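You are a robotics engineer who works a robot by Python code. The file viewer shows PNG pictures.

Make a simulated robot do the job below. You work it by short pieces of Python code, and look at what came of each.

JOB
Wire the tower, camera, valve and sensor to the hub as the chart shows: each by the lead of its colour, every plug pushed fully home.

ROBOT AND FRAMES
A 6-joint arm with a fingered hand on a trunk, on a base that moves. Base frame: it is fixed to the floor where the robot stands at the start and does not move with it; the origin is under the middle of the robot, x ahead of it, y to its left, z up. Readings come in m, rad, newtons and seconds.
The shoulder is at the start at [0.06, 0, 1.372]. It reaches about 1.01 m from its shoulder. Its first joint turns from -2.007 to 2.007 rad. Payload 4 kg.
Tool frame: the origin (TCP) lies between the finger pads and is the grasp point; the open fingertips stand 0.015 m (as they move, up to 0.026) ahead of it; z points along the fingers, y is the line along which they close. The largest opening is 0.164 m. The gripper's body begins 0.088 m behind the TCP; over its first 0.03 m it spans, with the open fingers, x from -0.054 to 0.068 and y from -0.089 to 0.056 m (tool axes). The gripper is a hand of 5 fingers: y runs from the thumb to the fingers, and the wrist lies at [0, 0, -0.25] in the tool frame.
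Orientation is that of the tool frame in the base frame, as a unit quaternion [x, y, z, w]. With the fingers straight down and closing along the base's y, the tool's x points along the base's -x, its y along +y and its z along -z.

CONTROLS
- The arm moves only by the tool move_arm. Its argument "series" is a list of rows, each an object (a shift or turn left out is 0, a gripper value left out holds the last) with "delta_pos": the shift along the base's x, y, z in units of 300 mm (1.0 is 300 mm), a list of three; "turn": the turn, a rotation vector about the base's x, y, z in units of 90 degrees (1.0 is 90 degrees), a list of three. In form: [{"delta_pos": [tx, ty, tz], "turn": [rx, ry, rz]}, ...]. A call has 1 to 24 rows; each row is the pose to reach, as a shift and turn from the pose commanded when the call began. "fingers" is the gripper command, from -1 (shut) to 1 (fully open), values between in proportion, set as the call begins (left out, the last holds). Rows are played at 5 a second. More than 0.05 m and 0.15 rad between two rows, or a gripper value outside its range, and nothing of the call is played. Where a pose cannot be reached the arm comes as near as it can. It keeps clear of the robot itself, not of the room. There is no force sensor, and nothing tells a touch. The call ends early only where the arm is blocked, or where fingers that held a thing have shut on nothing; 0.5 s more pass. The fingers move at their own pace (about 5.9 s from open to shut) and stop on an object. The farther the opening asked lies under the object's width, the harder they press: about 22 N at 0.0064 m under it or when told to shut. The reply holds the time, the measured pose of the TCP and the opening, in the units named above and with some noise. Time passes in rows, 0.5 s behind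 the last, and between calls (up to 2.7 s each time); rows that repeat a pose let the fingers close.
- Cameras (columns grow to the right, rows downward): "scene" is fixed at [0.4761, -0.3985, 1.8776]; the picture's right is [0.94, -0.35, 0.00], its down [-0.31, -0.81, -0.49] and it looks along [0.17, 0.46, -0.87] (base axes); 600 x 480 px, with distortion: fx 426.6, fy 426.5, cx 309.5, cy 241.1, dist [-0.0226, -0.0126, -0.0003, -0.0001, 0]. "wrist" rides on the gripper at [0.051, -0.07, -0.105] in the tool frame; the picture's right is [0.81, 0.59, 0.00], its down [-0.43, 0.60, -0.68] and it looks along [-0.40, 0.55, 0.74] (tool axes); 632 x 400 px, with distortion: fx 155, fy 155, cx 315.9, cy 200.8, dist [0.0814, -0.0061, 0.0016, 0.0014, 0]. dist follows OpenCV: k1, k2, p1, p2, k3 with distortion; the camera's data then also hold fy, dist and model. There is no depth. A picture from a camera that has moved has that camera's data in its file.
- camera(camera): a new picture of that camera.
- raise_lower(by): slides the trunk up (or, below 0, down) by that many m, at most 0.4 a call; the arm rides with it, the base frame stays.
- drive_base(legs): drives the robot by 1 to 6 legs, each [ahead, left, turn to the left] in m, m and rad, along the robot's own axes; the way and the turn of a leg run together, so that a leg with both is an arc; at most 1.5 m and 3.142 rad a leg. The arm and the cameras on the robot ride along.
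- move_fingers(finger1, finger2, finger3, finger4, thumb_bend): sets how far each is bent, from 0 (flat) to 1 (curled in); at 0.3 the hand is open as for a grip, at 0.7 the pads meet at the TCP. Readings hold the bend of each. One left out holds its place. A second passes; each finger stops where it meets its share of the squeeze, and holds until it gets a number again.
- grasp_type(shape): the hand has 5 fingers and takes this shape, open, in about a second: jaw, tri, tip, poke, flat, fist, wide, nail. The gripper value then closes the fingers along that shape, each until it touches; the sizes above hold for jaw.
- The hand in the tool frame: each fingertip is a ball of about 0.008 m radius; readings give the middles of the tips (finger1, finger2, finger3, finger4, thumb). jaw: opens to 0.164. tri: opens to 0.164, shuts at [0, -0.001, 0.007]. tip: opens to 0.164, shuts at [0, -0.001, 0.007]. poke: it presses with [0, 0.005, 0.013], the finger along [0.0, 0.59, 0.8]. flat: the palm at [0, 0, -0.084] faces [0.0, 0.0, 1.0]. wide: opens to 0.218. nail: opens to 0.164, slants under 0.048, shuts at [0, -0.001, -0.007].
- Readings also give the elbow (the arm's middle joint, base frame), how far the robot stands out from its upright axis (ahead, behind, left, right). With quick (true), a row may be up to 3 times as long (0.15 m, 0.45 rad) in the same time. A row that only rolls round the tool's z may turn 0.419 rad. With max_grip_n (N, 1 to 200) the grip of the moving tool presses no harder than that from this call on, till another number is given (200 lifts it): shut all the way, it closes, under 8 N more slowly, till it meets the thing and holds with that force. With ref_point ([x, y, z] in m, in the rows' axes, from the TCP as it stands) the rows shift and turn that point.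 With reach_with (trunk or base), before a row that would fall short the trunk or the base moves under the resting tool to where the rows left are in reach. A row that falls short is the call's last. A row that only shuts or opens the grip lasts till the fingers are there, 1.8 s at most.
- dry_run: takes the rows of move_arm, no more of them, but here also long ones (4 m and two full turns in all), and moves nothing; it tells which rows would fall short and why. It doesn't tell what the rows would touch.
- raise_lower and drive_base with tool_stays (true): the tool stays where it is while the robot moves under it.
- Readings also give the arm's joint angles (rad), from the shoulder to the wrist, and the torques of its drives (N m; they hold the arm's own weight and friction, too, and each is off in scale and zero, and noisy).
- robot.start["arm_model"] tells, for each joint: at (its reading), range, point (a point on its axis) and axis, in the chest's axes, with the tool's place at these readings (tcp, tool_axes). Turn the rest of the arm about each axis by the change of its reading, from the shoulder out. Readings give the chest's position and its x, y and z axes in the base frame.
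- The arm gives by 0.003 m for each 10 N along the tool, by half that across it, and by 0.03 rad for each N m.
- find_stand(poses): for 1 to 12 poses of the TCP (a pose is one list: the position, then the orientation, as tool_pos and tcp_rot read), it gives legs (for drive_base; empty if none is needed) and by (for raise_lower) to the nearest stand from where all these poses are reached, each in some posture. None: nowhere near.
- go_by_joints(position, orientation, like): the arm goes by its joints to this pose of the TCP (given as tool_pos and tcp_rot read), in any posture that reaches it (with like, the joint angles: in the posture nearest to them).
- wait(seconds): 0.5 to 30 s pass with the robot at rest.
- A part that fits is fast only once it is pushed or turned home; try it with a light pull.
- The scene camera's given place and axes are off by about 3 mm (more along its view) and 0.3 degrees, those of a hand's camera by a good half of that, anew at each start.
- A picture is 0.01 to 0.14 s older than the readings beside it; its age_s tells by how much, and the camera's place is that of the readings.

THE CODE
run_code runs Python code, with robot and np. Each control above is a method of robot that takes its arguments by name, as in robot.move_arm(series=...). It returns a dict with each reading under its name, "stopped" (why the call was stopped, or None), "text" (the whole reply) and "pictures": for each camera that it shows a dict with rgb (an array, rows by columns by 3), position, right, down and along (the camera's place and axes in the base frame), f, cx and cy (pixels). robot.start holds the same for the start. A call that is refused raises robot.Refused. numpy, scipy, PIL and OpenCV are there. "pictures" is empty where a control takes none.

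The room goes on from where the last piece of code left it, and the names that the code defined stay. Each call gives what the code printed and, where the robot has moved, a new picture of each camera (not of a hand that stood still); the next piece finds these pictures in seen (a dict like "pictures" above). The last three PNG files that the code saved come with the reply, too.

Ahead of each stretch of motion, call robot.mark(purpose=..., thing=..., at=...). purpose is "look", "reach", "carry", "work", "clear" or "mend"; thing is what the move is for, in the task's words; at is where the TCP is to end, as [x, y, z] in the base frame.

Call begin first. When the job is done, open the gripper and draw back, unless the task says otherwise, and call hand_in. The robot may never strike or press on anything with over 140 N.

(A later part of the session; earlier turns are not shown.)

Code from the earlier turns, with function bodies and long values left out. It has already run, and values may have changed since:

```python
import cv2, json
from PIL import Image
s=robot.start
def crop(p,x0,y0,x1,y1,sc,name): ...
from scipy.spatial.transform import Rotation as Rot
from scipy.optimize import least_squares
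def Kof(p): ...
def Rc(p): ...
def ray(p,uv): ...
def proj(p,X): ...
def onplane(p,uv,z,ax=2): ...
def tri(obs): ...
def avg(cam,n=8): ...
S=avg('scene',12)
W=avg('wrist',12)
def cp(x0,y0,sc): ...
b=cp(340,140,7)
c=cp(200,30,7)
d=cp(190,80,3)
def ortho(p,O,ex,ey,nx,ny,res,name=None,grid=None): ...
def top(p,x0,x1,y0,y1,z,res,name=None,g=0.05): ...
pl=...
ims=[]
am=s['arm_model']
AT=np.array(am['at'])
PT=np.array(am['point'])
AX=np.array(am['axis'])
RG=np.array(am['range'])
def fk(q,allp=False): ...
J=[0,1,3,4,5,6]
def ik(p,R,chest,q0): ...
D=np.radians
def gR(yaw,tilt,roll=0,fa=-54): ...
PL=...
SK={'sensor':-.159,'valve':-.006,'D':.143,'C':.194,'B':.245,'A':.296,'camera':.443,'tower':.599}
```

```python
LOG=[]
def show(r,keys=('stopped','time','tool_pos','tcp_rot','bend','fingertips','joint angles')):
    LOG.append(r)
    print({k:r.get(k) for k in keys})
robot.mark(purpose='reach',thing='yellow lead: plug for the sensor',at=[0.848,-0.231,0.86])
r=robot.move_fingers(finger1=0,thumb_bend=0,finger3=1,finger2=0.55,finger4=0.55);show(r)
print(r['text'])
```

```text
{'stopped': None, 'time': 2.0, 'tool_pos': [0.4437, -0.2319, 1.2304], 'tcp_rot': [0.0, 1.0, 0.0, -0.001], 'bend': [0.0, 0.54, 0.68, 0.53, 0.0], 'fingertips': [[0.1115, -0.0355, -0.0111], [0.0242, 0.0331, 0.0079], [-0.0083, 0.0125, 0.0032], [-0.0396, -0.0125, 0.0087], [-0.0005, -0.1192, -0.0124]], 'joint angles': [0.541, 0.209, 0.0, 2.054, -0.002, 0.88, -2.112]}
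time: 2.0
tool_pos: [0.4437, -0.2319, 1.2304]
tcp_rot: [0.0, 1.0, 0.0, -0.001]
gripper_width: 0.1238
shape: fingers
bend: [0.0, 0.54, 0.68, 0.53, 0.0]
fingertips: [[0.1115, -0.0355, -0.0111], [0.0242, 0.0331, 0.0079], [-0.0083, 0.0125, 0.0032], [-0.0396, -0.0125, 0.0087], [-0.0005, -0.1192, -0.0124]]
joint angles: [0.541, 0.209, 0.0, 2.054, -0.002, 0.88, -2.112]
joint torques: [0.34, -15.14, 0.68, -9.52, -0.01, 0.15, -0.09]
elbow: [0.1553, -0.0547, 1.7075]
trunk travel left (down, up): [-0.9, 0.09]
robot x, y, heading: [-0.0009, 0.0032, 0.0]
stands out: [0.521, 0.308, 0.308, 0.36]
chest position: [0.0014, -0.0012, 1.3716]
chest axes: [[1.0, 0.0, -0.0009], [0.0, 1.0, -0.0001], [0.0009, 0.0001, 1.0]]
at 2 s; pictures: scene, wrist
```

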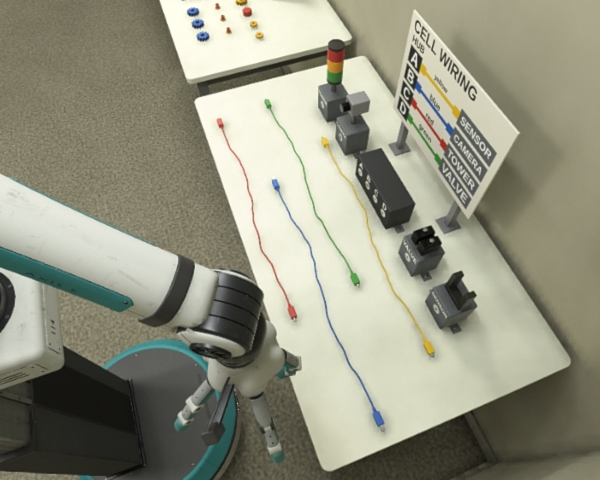

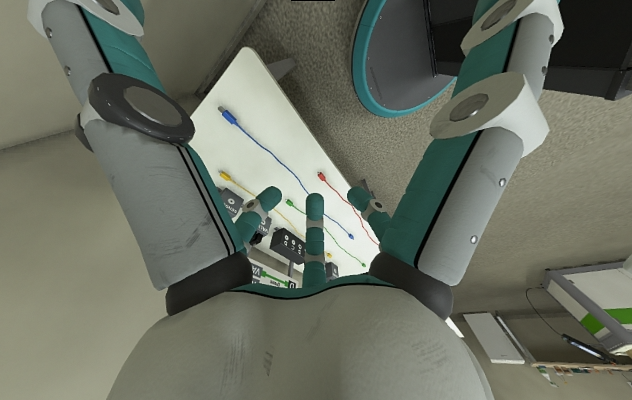

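```python
W1=avg('wrist',8)
r=robot.drive_base(legs=[[0.15,0.16,0]]);show(r);print(r['text'])
```

```text
{'stopped': None, 'time': 4.3, 'tool_pos': [0.5921, -0.0723, 1.2305], 'tcp_rot': [0.001, 1.0, 0.0, -0.001], 'bend': [0.0, 0.55, 0.99, 0.55, 0.0], 'fingertips': [[0.1115, -0.0355, -0.0111], [0.0234, 0.0321, 0.006], [0.0121, -0.0175, -0.0448], [-0.036, -0.0118, 0.0076], [-0.0005, -0.1192, -0.0124]], 'joint angles': [0.543, 0.209, 0.0, 2.053, -0.002, 0.881, -2.112]}
time: 4.3
tool_pos: [0.5921, -0.0723, 1.2305]
tcp_rot: [0.001, 1.0, 0.0, -0.001]
gripper_width: 0.1238
shape: fingers
bend: [0.0, 0.55, 0.99, 0.55, 0.0]
fingertips: [[0.1115, -0.0355, -0.0111], [0.0234, 0.0321, 0.006], [0.0121, -0.0175, -0.0448], [-0.036, -0.0118, 0.0076], [-0.0005, -0.1192, -0.0124]]
joint angles: [0.543, 0.209, 0.0, 2.053, -0.002, 0.881, -2.112]
joint torques: [0.22, -15.56, 0.6, -9.05, 0.04, 0.01, -0.08]
elbow: [0.3023, 0.1024, 1.709]
trunk travel left (down, up): [-0.9, 0.09]
robot x, y, heading: [0.1466, 0.1602, -0.002]
stands out: [0.521, 0.311, 0.308, 0.361]
chest position: [0.149, 0.1584, 1.3713]
chest axes: [[1.0, -0.0013, -0.0009], [0.0013, 1.0, -0.0001], [0.0009, 0.0001, 1.0]]
at 4 s; pictures: scene, wrist
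```

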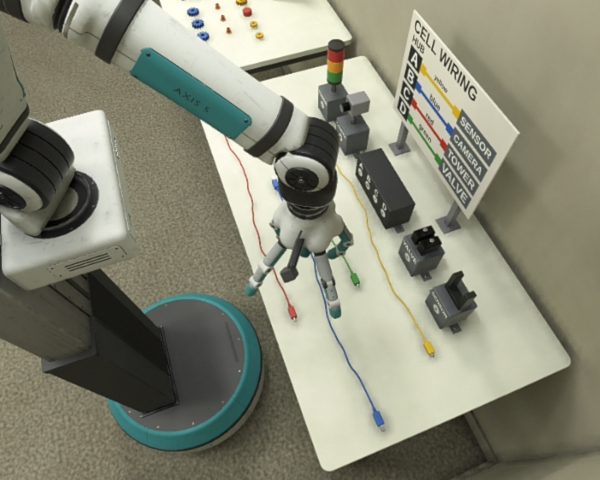

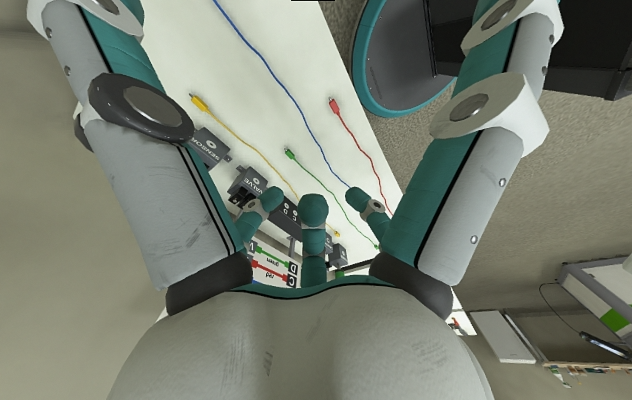

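```python
from scipy.interpolate import CubicSpline, PchipInterpolator
from scipy.spatial.transform import Slerp
W2=avg('wrist',8);print(W['position'],W1['position'],W2['position'],W2['right'],W2['down'],W2['along'])
FA=D([-18,54,126,198,-90])
def tiprz(b):
    return np.interp(b,[0,.3,.7,.85,1],[.118,.09,.008,-.014,-.021]),np.interp(b,[0,.3,.7,.85,1],[-.012,.007,.007,-.016,-.045])
_fc={}
def finger(b):
    b=round(b,3)
    if b in _fc: return _fc[b]
    L=[.058,.035,.0275]
    def P(x):
        a=np.cumsum([x[0],-x[1],-.7*x[1]]);return np.vstack([[0,0],np.cumsum(np.c_[np.sin(a),np.cos(a)]*np.array(L)[:,None],0)])+[.042,-.105]
    x=least_squares(lambda x:P(x)[-1]-tiprz(b),[.5,.6],bounds=([-1,0],[2,2])).x;Q=P(x);o=[]
    for i,rad in enumerate([.0115,.0105,.0085]):
        for t in np.linspace(0,1,6): o.append([*(Q[i]*(1-t)+Q[i+1]*t),rad])
    o[-1][2]=.008;_fc[b]=np.array(o);return _fc[b]
def handpts(bend):
    P=[];N=[]
    for i,(a,b_) in enumerate(zip(FA,bend)):
        for j,(r_,z,rad) in enumerate(finger(b_)): P.append([r_*np.cos(a),r_*np.sin(a),z,rad]);N.append('f%d_%d'%(i+1,j))
    for z,rr in((-.098,.044),(-.11,.044),(-.125,.044),(-.15,.03),(-.18,.035),(-.2,.05),(-.25,.055)):
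        for a in np.linspace(0,2*np.pi,24,endpoint=False): P.append([rr*np.cos(a),rr*np.sin(a),z,.013]);N.append('body%.2f'%z)
    al=np.array([-.3976,.5481,.7358]);cpos=np.array([.051,-.07,-.105])
    P.append([*(cpos-al*.008),.017]);N.append('cam')
    return np.array(P),N
TZ=0.843
BOX={'hub':([.895,.111,.8],[.975,.329,.927]),'camhead':([.912,.421,.985],[.966,.465,1.032]),'lens':([.888,.428,.995],[.92,.458,1.026]),'lamp':([.909,.576,.95],[.955,.622,1.102]),
'vtop':([.912,-.04,.9],[.965,.03,.97]),'stop':([.93,-.194,.9],[.955,-.122,1.0]),'chart':([1.055,0,.8],[1.08,.445,1.275]),'table':([.505,-.39,.7],[1.16,.82,TZ])}
for k in('sensor','valve','camera','tower'): BOX[k]=([.894,SK[k]-.04,.8],[.975,SK[k]+.04,.927])
def clear(p,R,bend,skip=()):
    P,N=handpts(bend);X=P[:,:3]@R.T+p;o=[]
    for k,(lo,hi) in BOX.items():
        if k in skip: continue
        dd=np.maximum(np.array(lo)-X,X-np.array(hi));ds=np.linalg.norm(np.maximum(dd,0),axis=1)+np.minimum(dd.max(1),0)-P[:,3]
        i=ds.argmin();o.append((round(float(ds[i]),4),k,N[i]))
    return sorted(o)
FT=np.array([np.cos(D(-54)),np.sin(D(-54)),0]);PIN=-0.005*FT+np.array([0,0,.007])   # pinch point in the tool frame
OPEN=[0,.6,1,.6,0];SHUT=[0,.66,1,.66,0]
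def tcp(pp,R): return np.array(pp)-R@PIN
for t in(40,45,48):
    print('tilt',t)
    for k in SK: R=gR(0,t);print('  ',k,clear(tcp([.877,SK[k],.888],R),R,SHUT)[:3])
    for k in('yN','yF'): R=gR(PL[k][2],t);print('  ',k,clear(tcp([*PL[k][:2],.8525],R),R,OPEN)[:4])
print(finger(1.0)[[0,5,11,17]],finger(.66)[[0,5,11,17]])
def overlay(p,tp,R,bend,name,box,sc):
    x0,y0,x1,y1=box;im=cv2.resize(np.clip(p['rgb'][y0:y1,x0:x1],0,255).astype(np.uint8),None,fx=sc,fy=sc,interpolation=cv2.INTER_CUBIC)
    P,N=handpts(bend);X=P[:,:3]@R.T+tp
    for x,rad,n in zip(X,P[:,3],N):
        z=(x-p['position'])@p['along']
        if z<.02 or (n[0]!='f' and p['f']<200): continue
        u=proj(p,x)[0];cv2.circle(im,(int((u[0]-x0+.5)*sc),int((u[1]-y0+.5)*sc)),int(rad/z*p['f']*sc) if n.endswith(('_5','_11','_17','cam')) else 1,(255,0,255),1)
    Image.fromarray(im).save(name)
R=Rot.from_quat(r['tcp_rot']).as_matrix()
overlay(W2,W2['position']-R@[.051,-.07,-.105],R,r['bend'],'a.png',(150,50,480,320),4)
overlay(seen['scene'],np.array(r['tool_pos']),R,r['bend'],'b.png',(230,120,380,330),6)
```

```text
[ 0.3944 -0.3021  1.3346] [ 0.3924 -0.3005  1.335 ] [ 0.5418 -0.1433  1.3345] [-0.8093  0.5874  0.0005] [0.4333 0.5965 0.6755] [ 0.3965  0.547  -0.7373]
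tilt 40
   sensor [(0.009, 'sensor', 'f2_17'), (0.0162, 'stop', 'f5_11'), (0.037, 'table', 'f2_17')]
   valve [(0.009, 'valve', 'f2_17'), (0.0132, 'vtop', 'f5_9'), (0.037, 'table', 'f2_17')]
   D [(0.01, 'hub', 'f2_17'), (0.0356, 'vtop', 'f1_17'), (0.037, 'table', 'f2_17')]
   C [(0.01, 'hub', 'f2_17'), (0.037, 'table', 'f2_17'), (0.0866, 'vtop', 'f1_17')]
   B [(0.01, 'hub', 'f2_17'), (0.037, 'table', 'f2_17'), (0.0893, 'camera', 'f5_17')]
   A [(0.01, 'hub', 'f2_17'), (0.037, 'table', 'f2_17'), (0.047, 'camera', 'f5_17')]
   camera [(0.0022, 'lens', 'cam'), (0.009, 'camera', 'f2_17'), (0.0205, 'camhead', 'cam')]
   tower [(0.009, 'tower', 'f2_17'), (0.0165, 'lamp', 'cam'), (0.037, 'table', 'f2_17')]
   yN [(-0.0178, 'sensor', 'f4_5'), (-0.0009, 'table', 'f2_17'), (0.0208, 'stop', 'f4_5'), (0.0366, 'vtop', 'body-0.20')]
   yF [(-0.0248, 'camera', 'f2_5'), (-0.0009, 'table', 'f2_17'), (0.0057, 'lens', 'body-0.12'), (0.0118, 'tower', 'f1_17')]
tilt 45
   sensor [(0.009, 'sensor', 'f2_17'), (0.0205, 'stop', 'f5_14'), (0.037, 'table', 'f2_17')]
   valve [(0.009, 'valve', 'f2_17'), (0.0161, 'vtop', 'f5_10'), (0.037, 'table', 'f2_17')]
   D [(0.01, 'hub', 'f2_17'), (0.0357, 'vtop', 'f1_17'), (0.037, 'table', 'f2_17')]
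   C [(0.01, 'hub', 'f2_17'), (0.037, 'table', 'f2_17'), (0.0867, 'vtop', 'f1_17')]
   B [(0.01, 'hub', 'f2_17'), (0.037, 'table', 'f2_17'), (0.0916, 'camera', 'f5_17')]
   A [(0.01, 'hub', 'f2_17'), (0.037, 'table', 'f2_17'), (0.049, 'camhead', 'f5_17')]
   camera [(0.009, 'camera', 'f2_17'), (0.0123, 'lens', 'cam'), (0.0264, 'camhead', 'f1_9')]
   tower [(0.009, 'tower', 'f2_17'), (0.0243, 'lamp', 'f1_9'), (0.037, 'table', 'f2_17')]
   yN [(-0.0178, 'sensor', 'f4_5'), (-0.0012, 'table', 'f2_17'), (0.0217, 'stop', 'f4_4'), (0.0249, 'vtop', 'body-0.20')]
   yF [(-0.0248, 'camera', 'f2_5'), (-0.0012, 'table', 'f2_17'), (0.014, 'lens', 'body-0.12'), (0.0196, 'camhead', 'body-0.12')]
tilt 48
   sensor [(0.009, 'sensor', 'f2_17'), (0.0221, 'stop', 'f5_15'), (0.037, 'table', 'f2_17')]
   valve [(0.009, 'valve', 'f2_17'), (0.0179, 'vtop', 'f5_11'), (0.037, 'table', 'f2_17')]
   D [(0.01, 'hub', 'f2_17'), (0.036, 'vtop', 'f1_17'), (0.037, 'table', 'f2_17')]
   C [(0.01, 'hub', 'f2_17'), (0.037, 'table', 'f2_17'), (0.0868, 'vtop', 'f1_17')]
   B [(0.01, 'hub', 'f2_17'), (0.037, 'table', 'f2_17'), (0.093, 'camera', 'f5_17')]
   A [(0.01, 'hub', 'f2_17'), (0.037, 'table', 'f2_17'), (0.0485, 'camhead', 'f5_17')]
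   camera [(0.009, 'camera', 'f2_17'), (0.0191, 'lens', 'cam'), (0.0282, 'camhead', 'f1_10')]
   tower [(0.009, 'tower', 'f2_17'), (0.0262, 'lamp', 'f1_10'), (0.037, 'table', 'f2_17')]
   yN [(-0.0178, 'sensor', 'f4_5'), (-0.0013, 'table', 'f2_17'), (0.0186, 'vtop', 'body-0.20'), (0.0225, 'stop', 'f4_4')]
   yF [(-0.0248, 'camera', 'f2_5'), (-0.0013, 'table', 'f2_17'), (0.0159, 'lens', 'cam'), (0.0179, 'hub', 'body-0.12')]
[[ 0.042  -0.105   0.0115]
 [ 0.0369 -0.0472  0.0115]
 [ 0.0044 -0.0344  0.0105]
 [-0.021  -0.045   0.008 ]] [[ 0.042  -0.105   0.0115]
 [ 0.046  -0.0471  0.0115]
 [ 0.0334 -0.0145  0.0105]
 [ 0.0162  0.007   0.008 ]]
at 4 s; pictures: a.png, b.png
```

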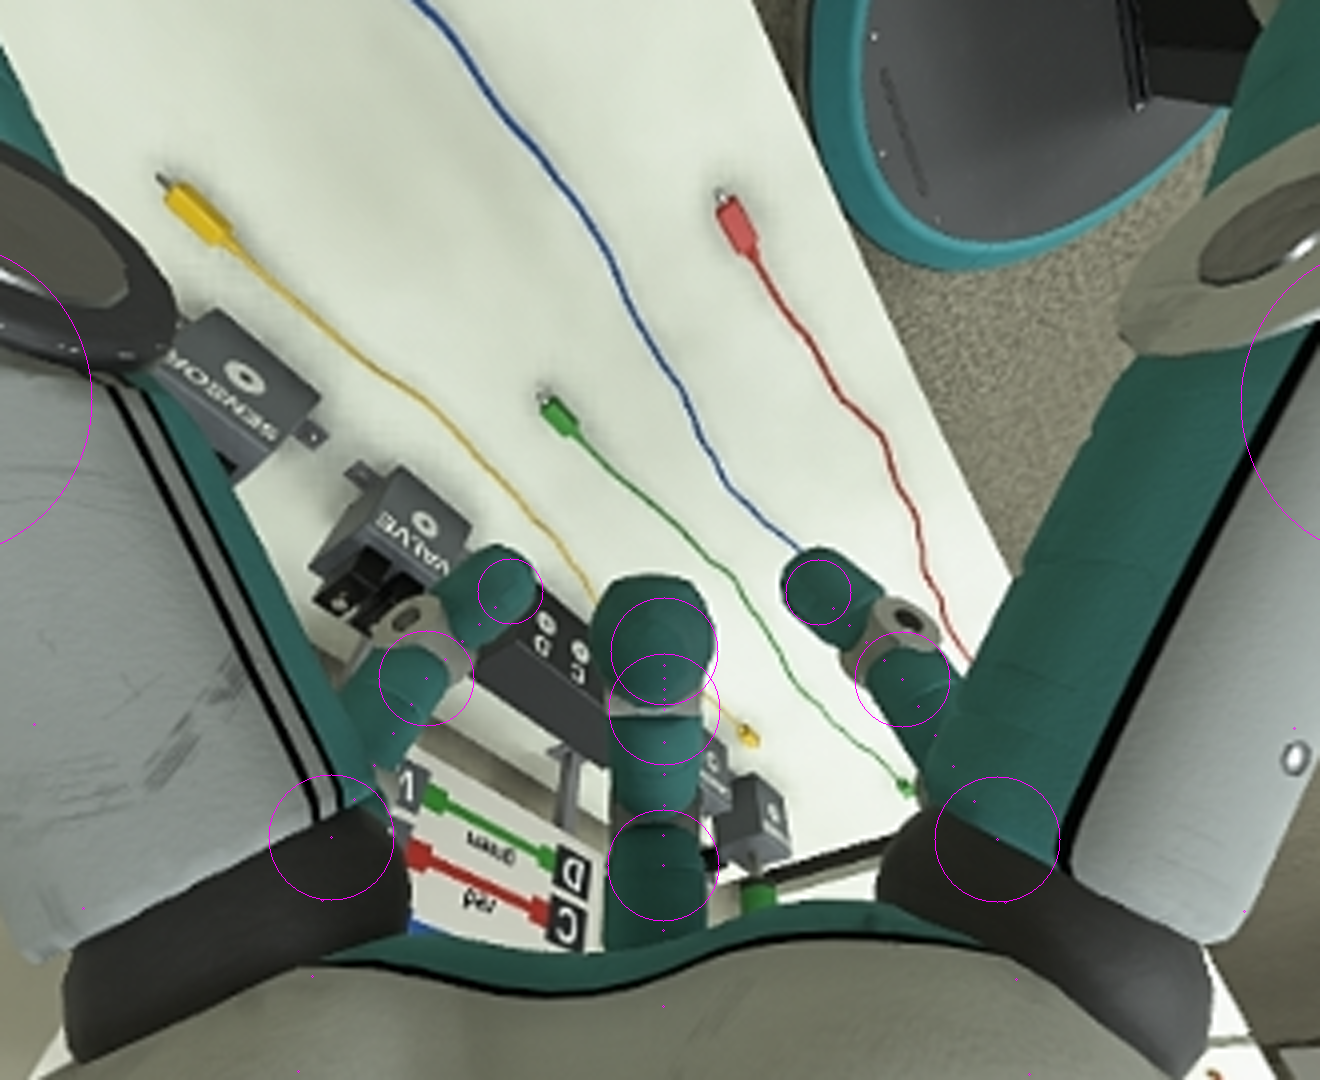

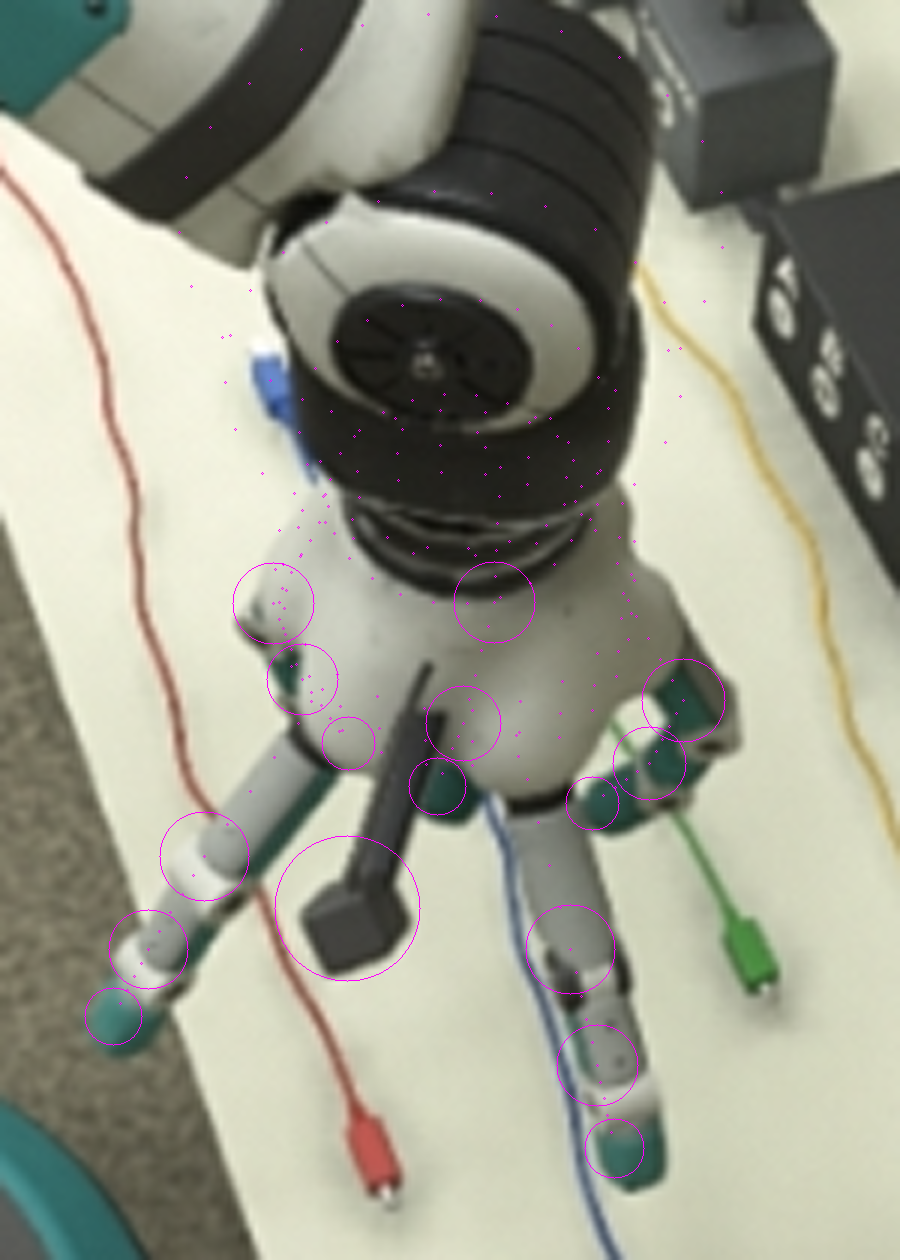

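```python
def chestT(r): return np.array(r['chest position']),np.array(r['chest axes']).T
def fkw(q,ch):
    p,R=fk(q);return ch[1]@p+ch[0],ch[1]@R
def ikw(p,R,ch,q0): return ik(ch[1].T@(p-ch[0]),ch[1].T@R,np.zeros(3),q0)
ch=chestT(r);ch=(ch[0]-[0,0,.11],ch[1])
R1=gR(90,45);p1=tcp([.725,.67,.96],R1)
q1,e=ikw(p1,R1,ch,[-.5,1,0,1.2,1.2,.7,.5]);print(q1,e)
q0=np.array(r['joint angles'])
for t in np.linspace(0,1,11):
    p,R=fkw(q0*(1-t)+q1*t,ch);print(p,clear(p,R,r['bend'])[:2])
```

```text
[-0.5741  0.9955  0.      1.417   1.2684  0.6719  0.4904] 1.1756622345474977e-12
[ 0.5902 -0.0738  1.121 ] [(0.2629, 'table', 'f4_17'), (0.3104, 'stop', 'f4_11')]
[ 0.6465 -0.0184  1.1073] [(0.2492, 'table', 'f4_17'), (0.2578, 'vtop', 'f4_11')]
[0.6955 0.0449 1.0938] [(0.2125, 'vtop', 'f4_17'), (0.2241, 'valve', 'f4_17')]
[0.7358 0.1151 1.0803] [(0.1825, 'vtop', 'f4_16'), (0.1905, 'hub', 'f4_17')]
[0.7665 0.1906 1.0666] [(0.1598, 'hub', 'f4_17'), (0.1832, 'vtop', 'f4_11')]
[0.787  0.2701 1.0525] [(0.1386, 'hub', 'f4_17'), (0.1456, 'lens', 'f2_17')]
[0.7965 0.3518 1.0377] [(0.0758, 'lens', 'f2_17'), (0.09, 'camhead', 'f2_11')]
[0.795  0.4341 1.0221] [(0.0446, 'lens', 'f2_11'), (0.0644, 'camhead', 'f2_11')]
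[0.7824 0.5154 1.0055] [(0.0574, 'lens', 'f2_5'), (0.0717, 'camhead', 'f2_5')]
[0.7589 0.5941 0.9877] [(0.081, 'lamp', 'f2_5'), (0.0968, 'lens', 'body-0.11')]
[0.725  0.6686 0.9685] [(0.1041, 'table', 'f4_17'), (0.1143, 'tower', 'f2_11')]
at 4 s; pictures: none, as the robot has not moved
```

```python
robot.mark(purpose='reach',thing='green lead: plug for hub socket D',at=[0.737,0.705,0.86])
r=robot.raise_lower(by=-0.11);show(r)
W3=avg('wrist',6);r3=r
ch=chestT(r)
p1=tcp([.695,.66,1.0],R1);q1,e=ikw(p1,R1,ch,q1)
r=robot.go_by_joints(position=p1.tolist(),orientation=Rot.from_matrix(R1).as_quat().tolist(),like=q1.tolist());show(r)
CMD=[p1.copy(),R1.copy()];print(p1,Rot.from_matrix(R1).as_quat(),q1,r['chest position'])
```

```text
{'stopped': None, 'time': 6.2, 'tool_pos': [0.5922, -0.073, 1.1204], 'tcp_rot': [0.001, 1.0, 0.0, -0.001], 'bend': [0.0, 0.55, 1.0, 0.55, 0.0], 'fingertips': [[0.1115, -0.0355, -0.0111], [0.0234, 0.0321, 0.006], [0.0121, -0.0164, -0.0478], [-0.036, -0.0118, 0.0076], [-0.0005, -0.1192, -0.0124]], 'joint angles': [0.543, 0.208, 0.0, 2.054, -0.002, 0.88, -2.112]}
{'stopped': None, 'time': 11.2, 'tool_pos': [0.6961, 0.6579, 1.0096], 'tcp_rot': [0.878, 0.287, 0.119, -0.364], 'bend': [0.0, 0.55, 1.0, 0.55, 0.0], 'fingertips': [[0.1115, -0.0355, -0.0111], [0.0234, 0.0321, 0.006], [0.0121, -0.0164, -0.0478], [-0.036, -0.0118, 0.0076], [-0.0005, -0.1192, -0.0124]], 'joint angles': [-0.586, 0.84, 0.0, 1.59, 1.297, 0.66, 0.463]}
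[0.695  0.6586 1.0085] [ 0.8787  0.2855  0.1183 -0.364 ] [-0.5868  0.8504  0.      1.5779  1.2942  0.6593  0.4697] [0.149, 0.163, 1.2628]
at 11 s; pictures: scene, wrist
```

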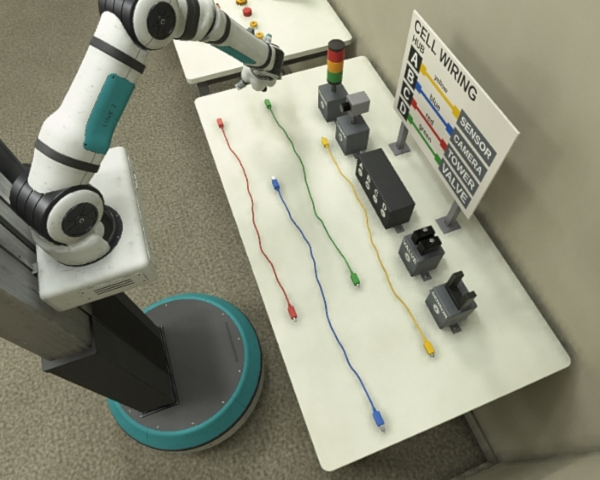

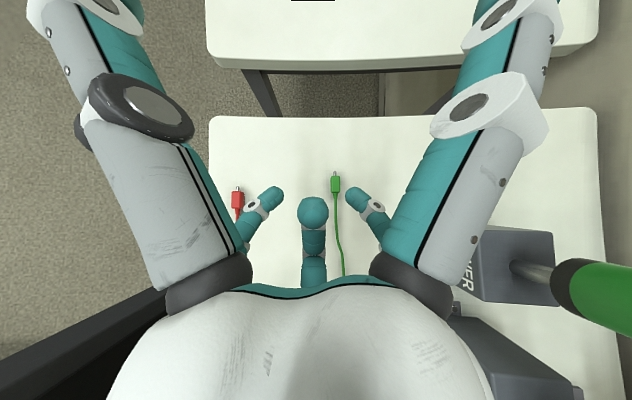

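```python
CPOS=np.array([.051,-.07,-.105]);CR0=np.array([[.809,.5878,0],[-.4324,.5951,-.6774],[-.3982,.548,.7356]])
u_,_,v_=np.linalg.svd(CR0);CR0=u_@v_
CAL=np.zeros(6)
def camat(p,tp,R,cal=None):
    cal=CAL if cal is None else cal
    q=dict(p);M=Rot.from_rotvec(cal[3:]).as_matrix()@CR0
    q['position']=tp+R@(CPOS+CR0.T@cal[:3]);q['right'],q['down'],q['along']=M@R.T;q['tp']=np.array(tp);q['R']=np.array(R);return q
V={}
def snap(name,n=6,scene=True):
    p=avg('wrist',n);p.pop('rs');raw=dict(p);p=camat(p,CMD[0].copy(),CMD[1].copy());p['raw']=raw;p['r']=LOG[-1];V[name]=p
    if scene: p['S']=avg('scene',n);p['S'].pop('rs')
    return p
def pinch(): return CMD[0]+CMD[1]@PIN
def rep(r):
    LOG.append(r)
    e=np.array(r['tool_pos'])-CMD[0];er=(Rot.from_quat(r['tcp_rot'])*Rot.from_matrix(CMD[1]).inv()).as_rotvec()
    print('t',r['time'],'stop',r['stopped'],'pinch',pinch(),'err mm',np.round(e*1e3,1),'deg',np.round(np.degrees(er),2),'q',np.round(np.array(r['joint angles'])[J],2),'tq',np.array(r['joint torques'])[J],'bend',r['bend'],'chest z',r['chest position'][2])
def rowsof(poses):
    return [{'delta_pos':((p-CMD[0])/.3).tolist(),'turn':(Rot.from_matrix(R@CMD[1].T).as_rotvec()/(np.pi/2)).tolist()} for p,R in poses]
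def play(poses,**kw):
    for i in range(0,len(poses),24):
        ps=poses[i:i+24];r=robot.move_arm(series=rowsof(ps),**kw)
        CMD[0],CMD[1]=ps[-1][0].copy(),ps[-1][1].copy();rep(r)
        if r['stopped']: print(r['text']);break
    return r
def line(pp,R=None,step=.03,rstep=.12,ease=True,frm=None):
    a,R0=(pinch(),CMD[1]) if frm is None else frm
    R=R0 if R is None else R;pp=np.array(pp,float);rv=Rot.from_matrix(R@R0.T).as_rotvec()
    n=max(1,int(np.ceil((1.3 if ease else 1)*max(np.linalg.norm(pp-a)/step,np.linalg.norm(rv)/rstep))));o=[]
    for i in range(1,n+1):
        t=i/n
        if ease: t=.5*t+.5*t*t*(3-2*t)
        Rt=Rot.from_rotvec(rv*t).as_matrix()@R0;o.append((tcp(a+(pp-a)*t,Rt),Rt))
    return o
v=snap('gF_high')
print(Rc(v['raw'])@Rot.from_quat(r['tcp_rot']).as_matrix(),Rot.from_quat(r['tcp_rot']).as_matrix().T@(v['raw']['position']-r['tool_pos']))
print(tri([(S,pl['gF']),(v,(335.7,184.5))]))
r=play(line([.736,.688,.895]))
v2=snap('gF_hover')
crop(v,220,160,370,240,8,'a.png');crop(v2,255,140,375,240,10,'b.png');crop(v2['S'],220,50,320,130,10,'c.png')
```

```text
[[ 0.8082  0.5889 -0.    ]
 [-0.4323  0.5932 -0.6792]
 [-0.3999  0.5489  0.734 ]] [ 0.0503 -0.0682 -0.1037]
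(array([0.7312, 0.6858, 0.8694]), [0.0009, 0.0009])
t 12.8 stop None pinch [0.736 0.688 0.895] err mm [ 1.3 -0.6 -0.2] deg [-0.1  -0.08  0.17] q [-0.59  1.17  1.27  1.3   0.66  0.46] tq [  0.12 -27.37  -8.62   0.63   0.48  -0.05] bend [0.0, 0.55, 1.0, 0.55, 0.0] chest z 1.2628
at 13 s; pictures: scene, wrist, a.png, b.png, c.png
```

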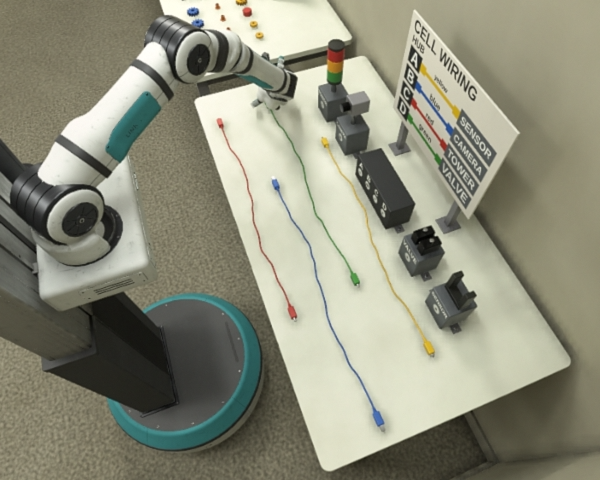

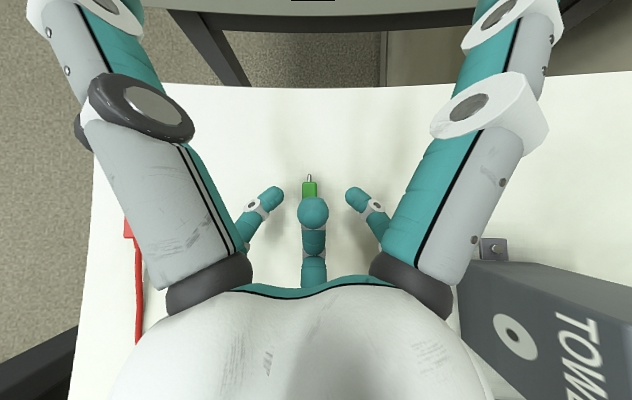

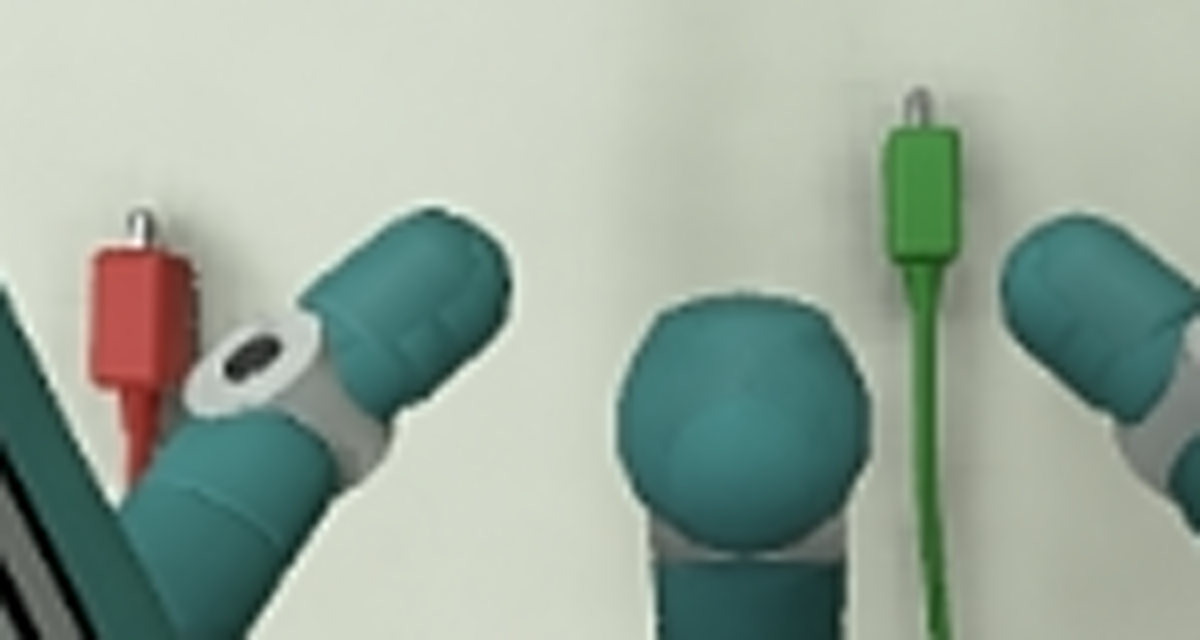

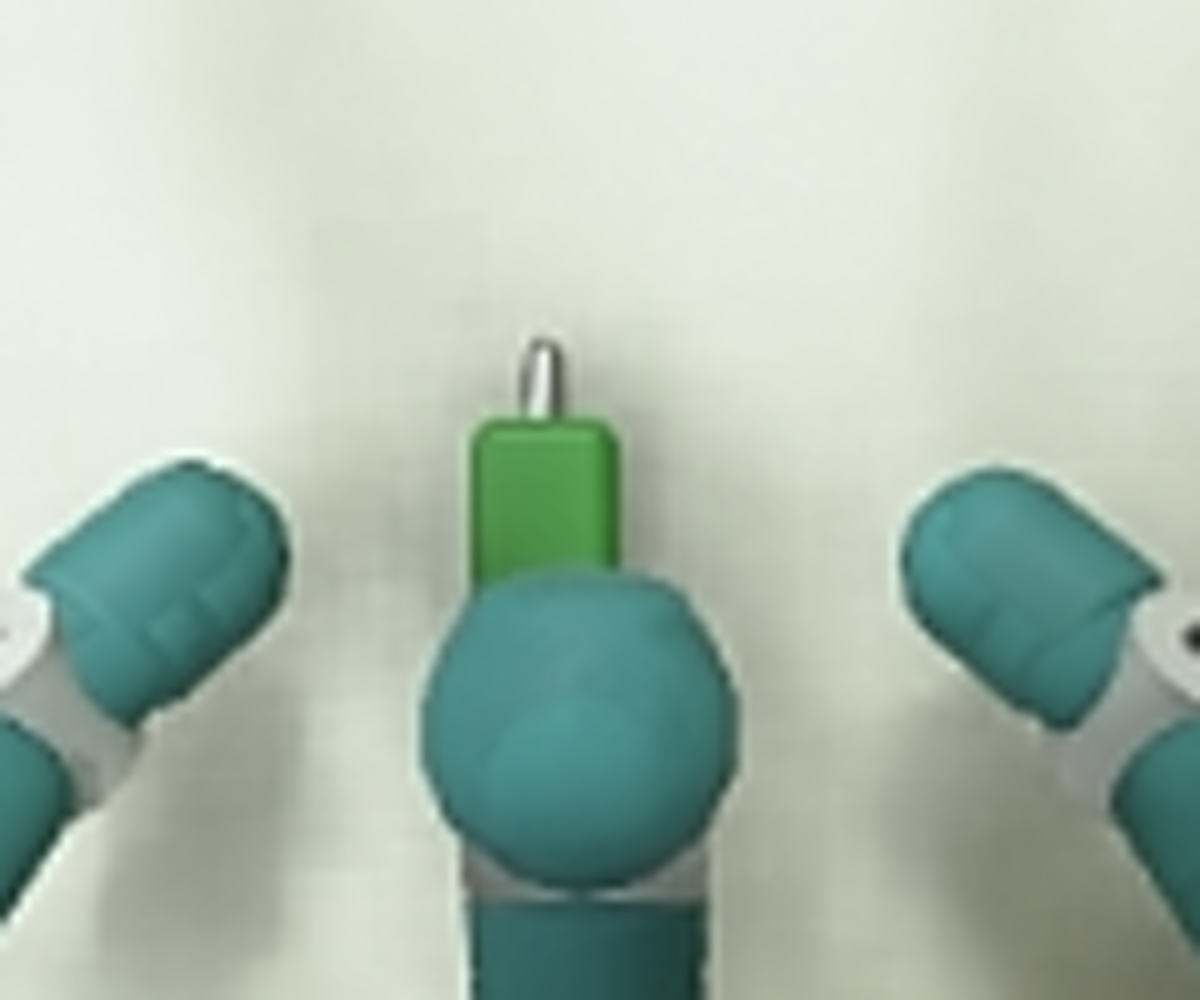

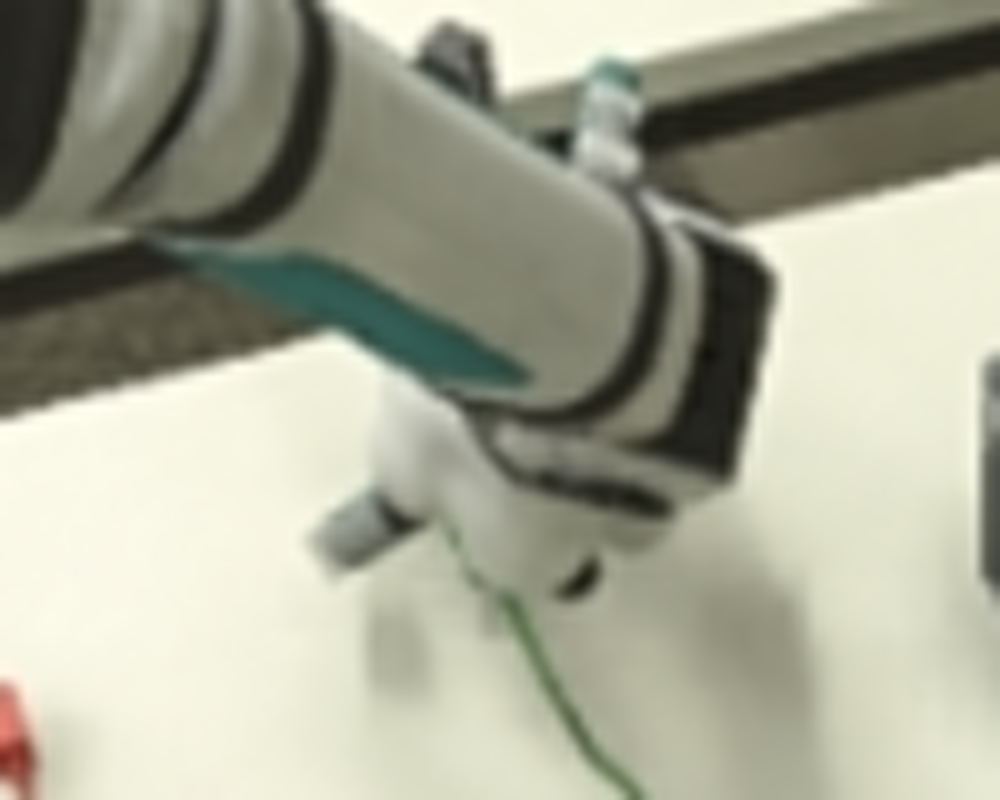

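```python
def mk(p,name):
    M=Rc(p);R=M.T@CR0;q=camat(p,p['position']-R@CPOS,R);V[name]=q;q['raw']=p
mk(W,'w0');mk(W1,'w1');mk(W2,'w2');mk(W3,'w3')
def rays(p,uv):
    n=cv2.undistortPointsIter(np.array(uv,float).reshape(-1,1,2),Kof(p),np.array(p['dist'],float),None,None,(3,30,1e-9))[:,0]
    return np.c_[n,np.ones(len(n))]@Rc(p)
def patch(p,X,m=3,ss=4):
    u=proj(p,X);H,Wd=p['rgb'].shape[:2]
    x0,y0=np.maximum(np.floor(u.min(0)-m).astype(int),0);x1,y1=np.minimum(np.ceil(u.max(0)+m).astype(int)+1,[Wd,H])
    uu,vv=np.meshgrid(x0-.5+(np.arange((x1-x0)*ss)+.5)/ss,y0-.5+(np.arange((y1-y0)*ss)+.5)/ss)
    return (x0,y0,x1,y1),rays(p,np.c_[uu.ravel(),vv.ravel()]).reshape(*uu.shape,3)
def down(a,sig,ss=4):
    a=cv2.GaussianBlur(a,(0,0),sig*ss);return a.reshape(a.shape[0]//ss,ss,a.shape[1]//ss,ss).mean((1,3))
sg=lambda x:1/(1+np.exp(-np.clip(x,-30,30)))
ims=[ortho(V['gF_hover'],[.895,.66,.96],[0,-1,0],[0,0,-1],600,560,.00025),ortho(V['w3'],[.895,-.08,.96],[0,-1,0],[0,0,-1],600,560,.00025)]
Image.fromarray(np.hstack(ims)).save('a.png')
crop(V['w3'],130,0,430,300,4,'b.png');crop(V['gF_hover'],440,210,632,400,6,'c.png')
```

```text
at 13 s; pictures: a.png, b.png, c.png
```

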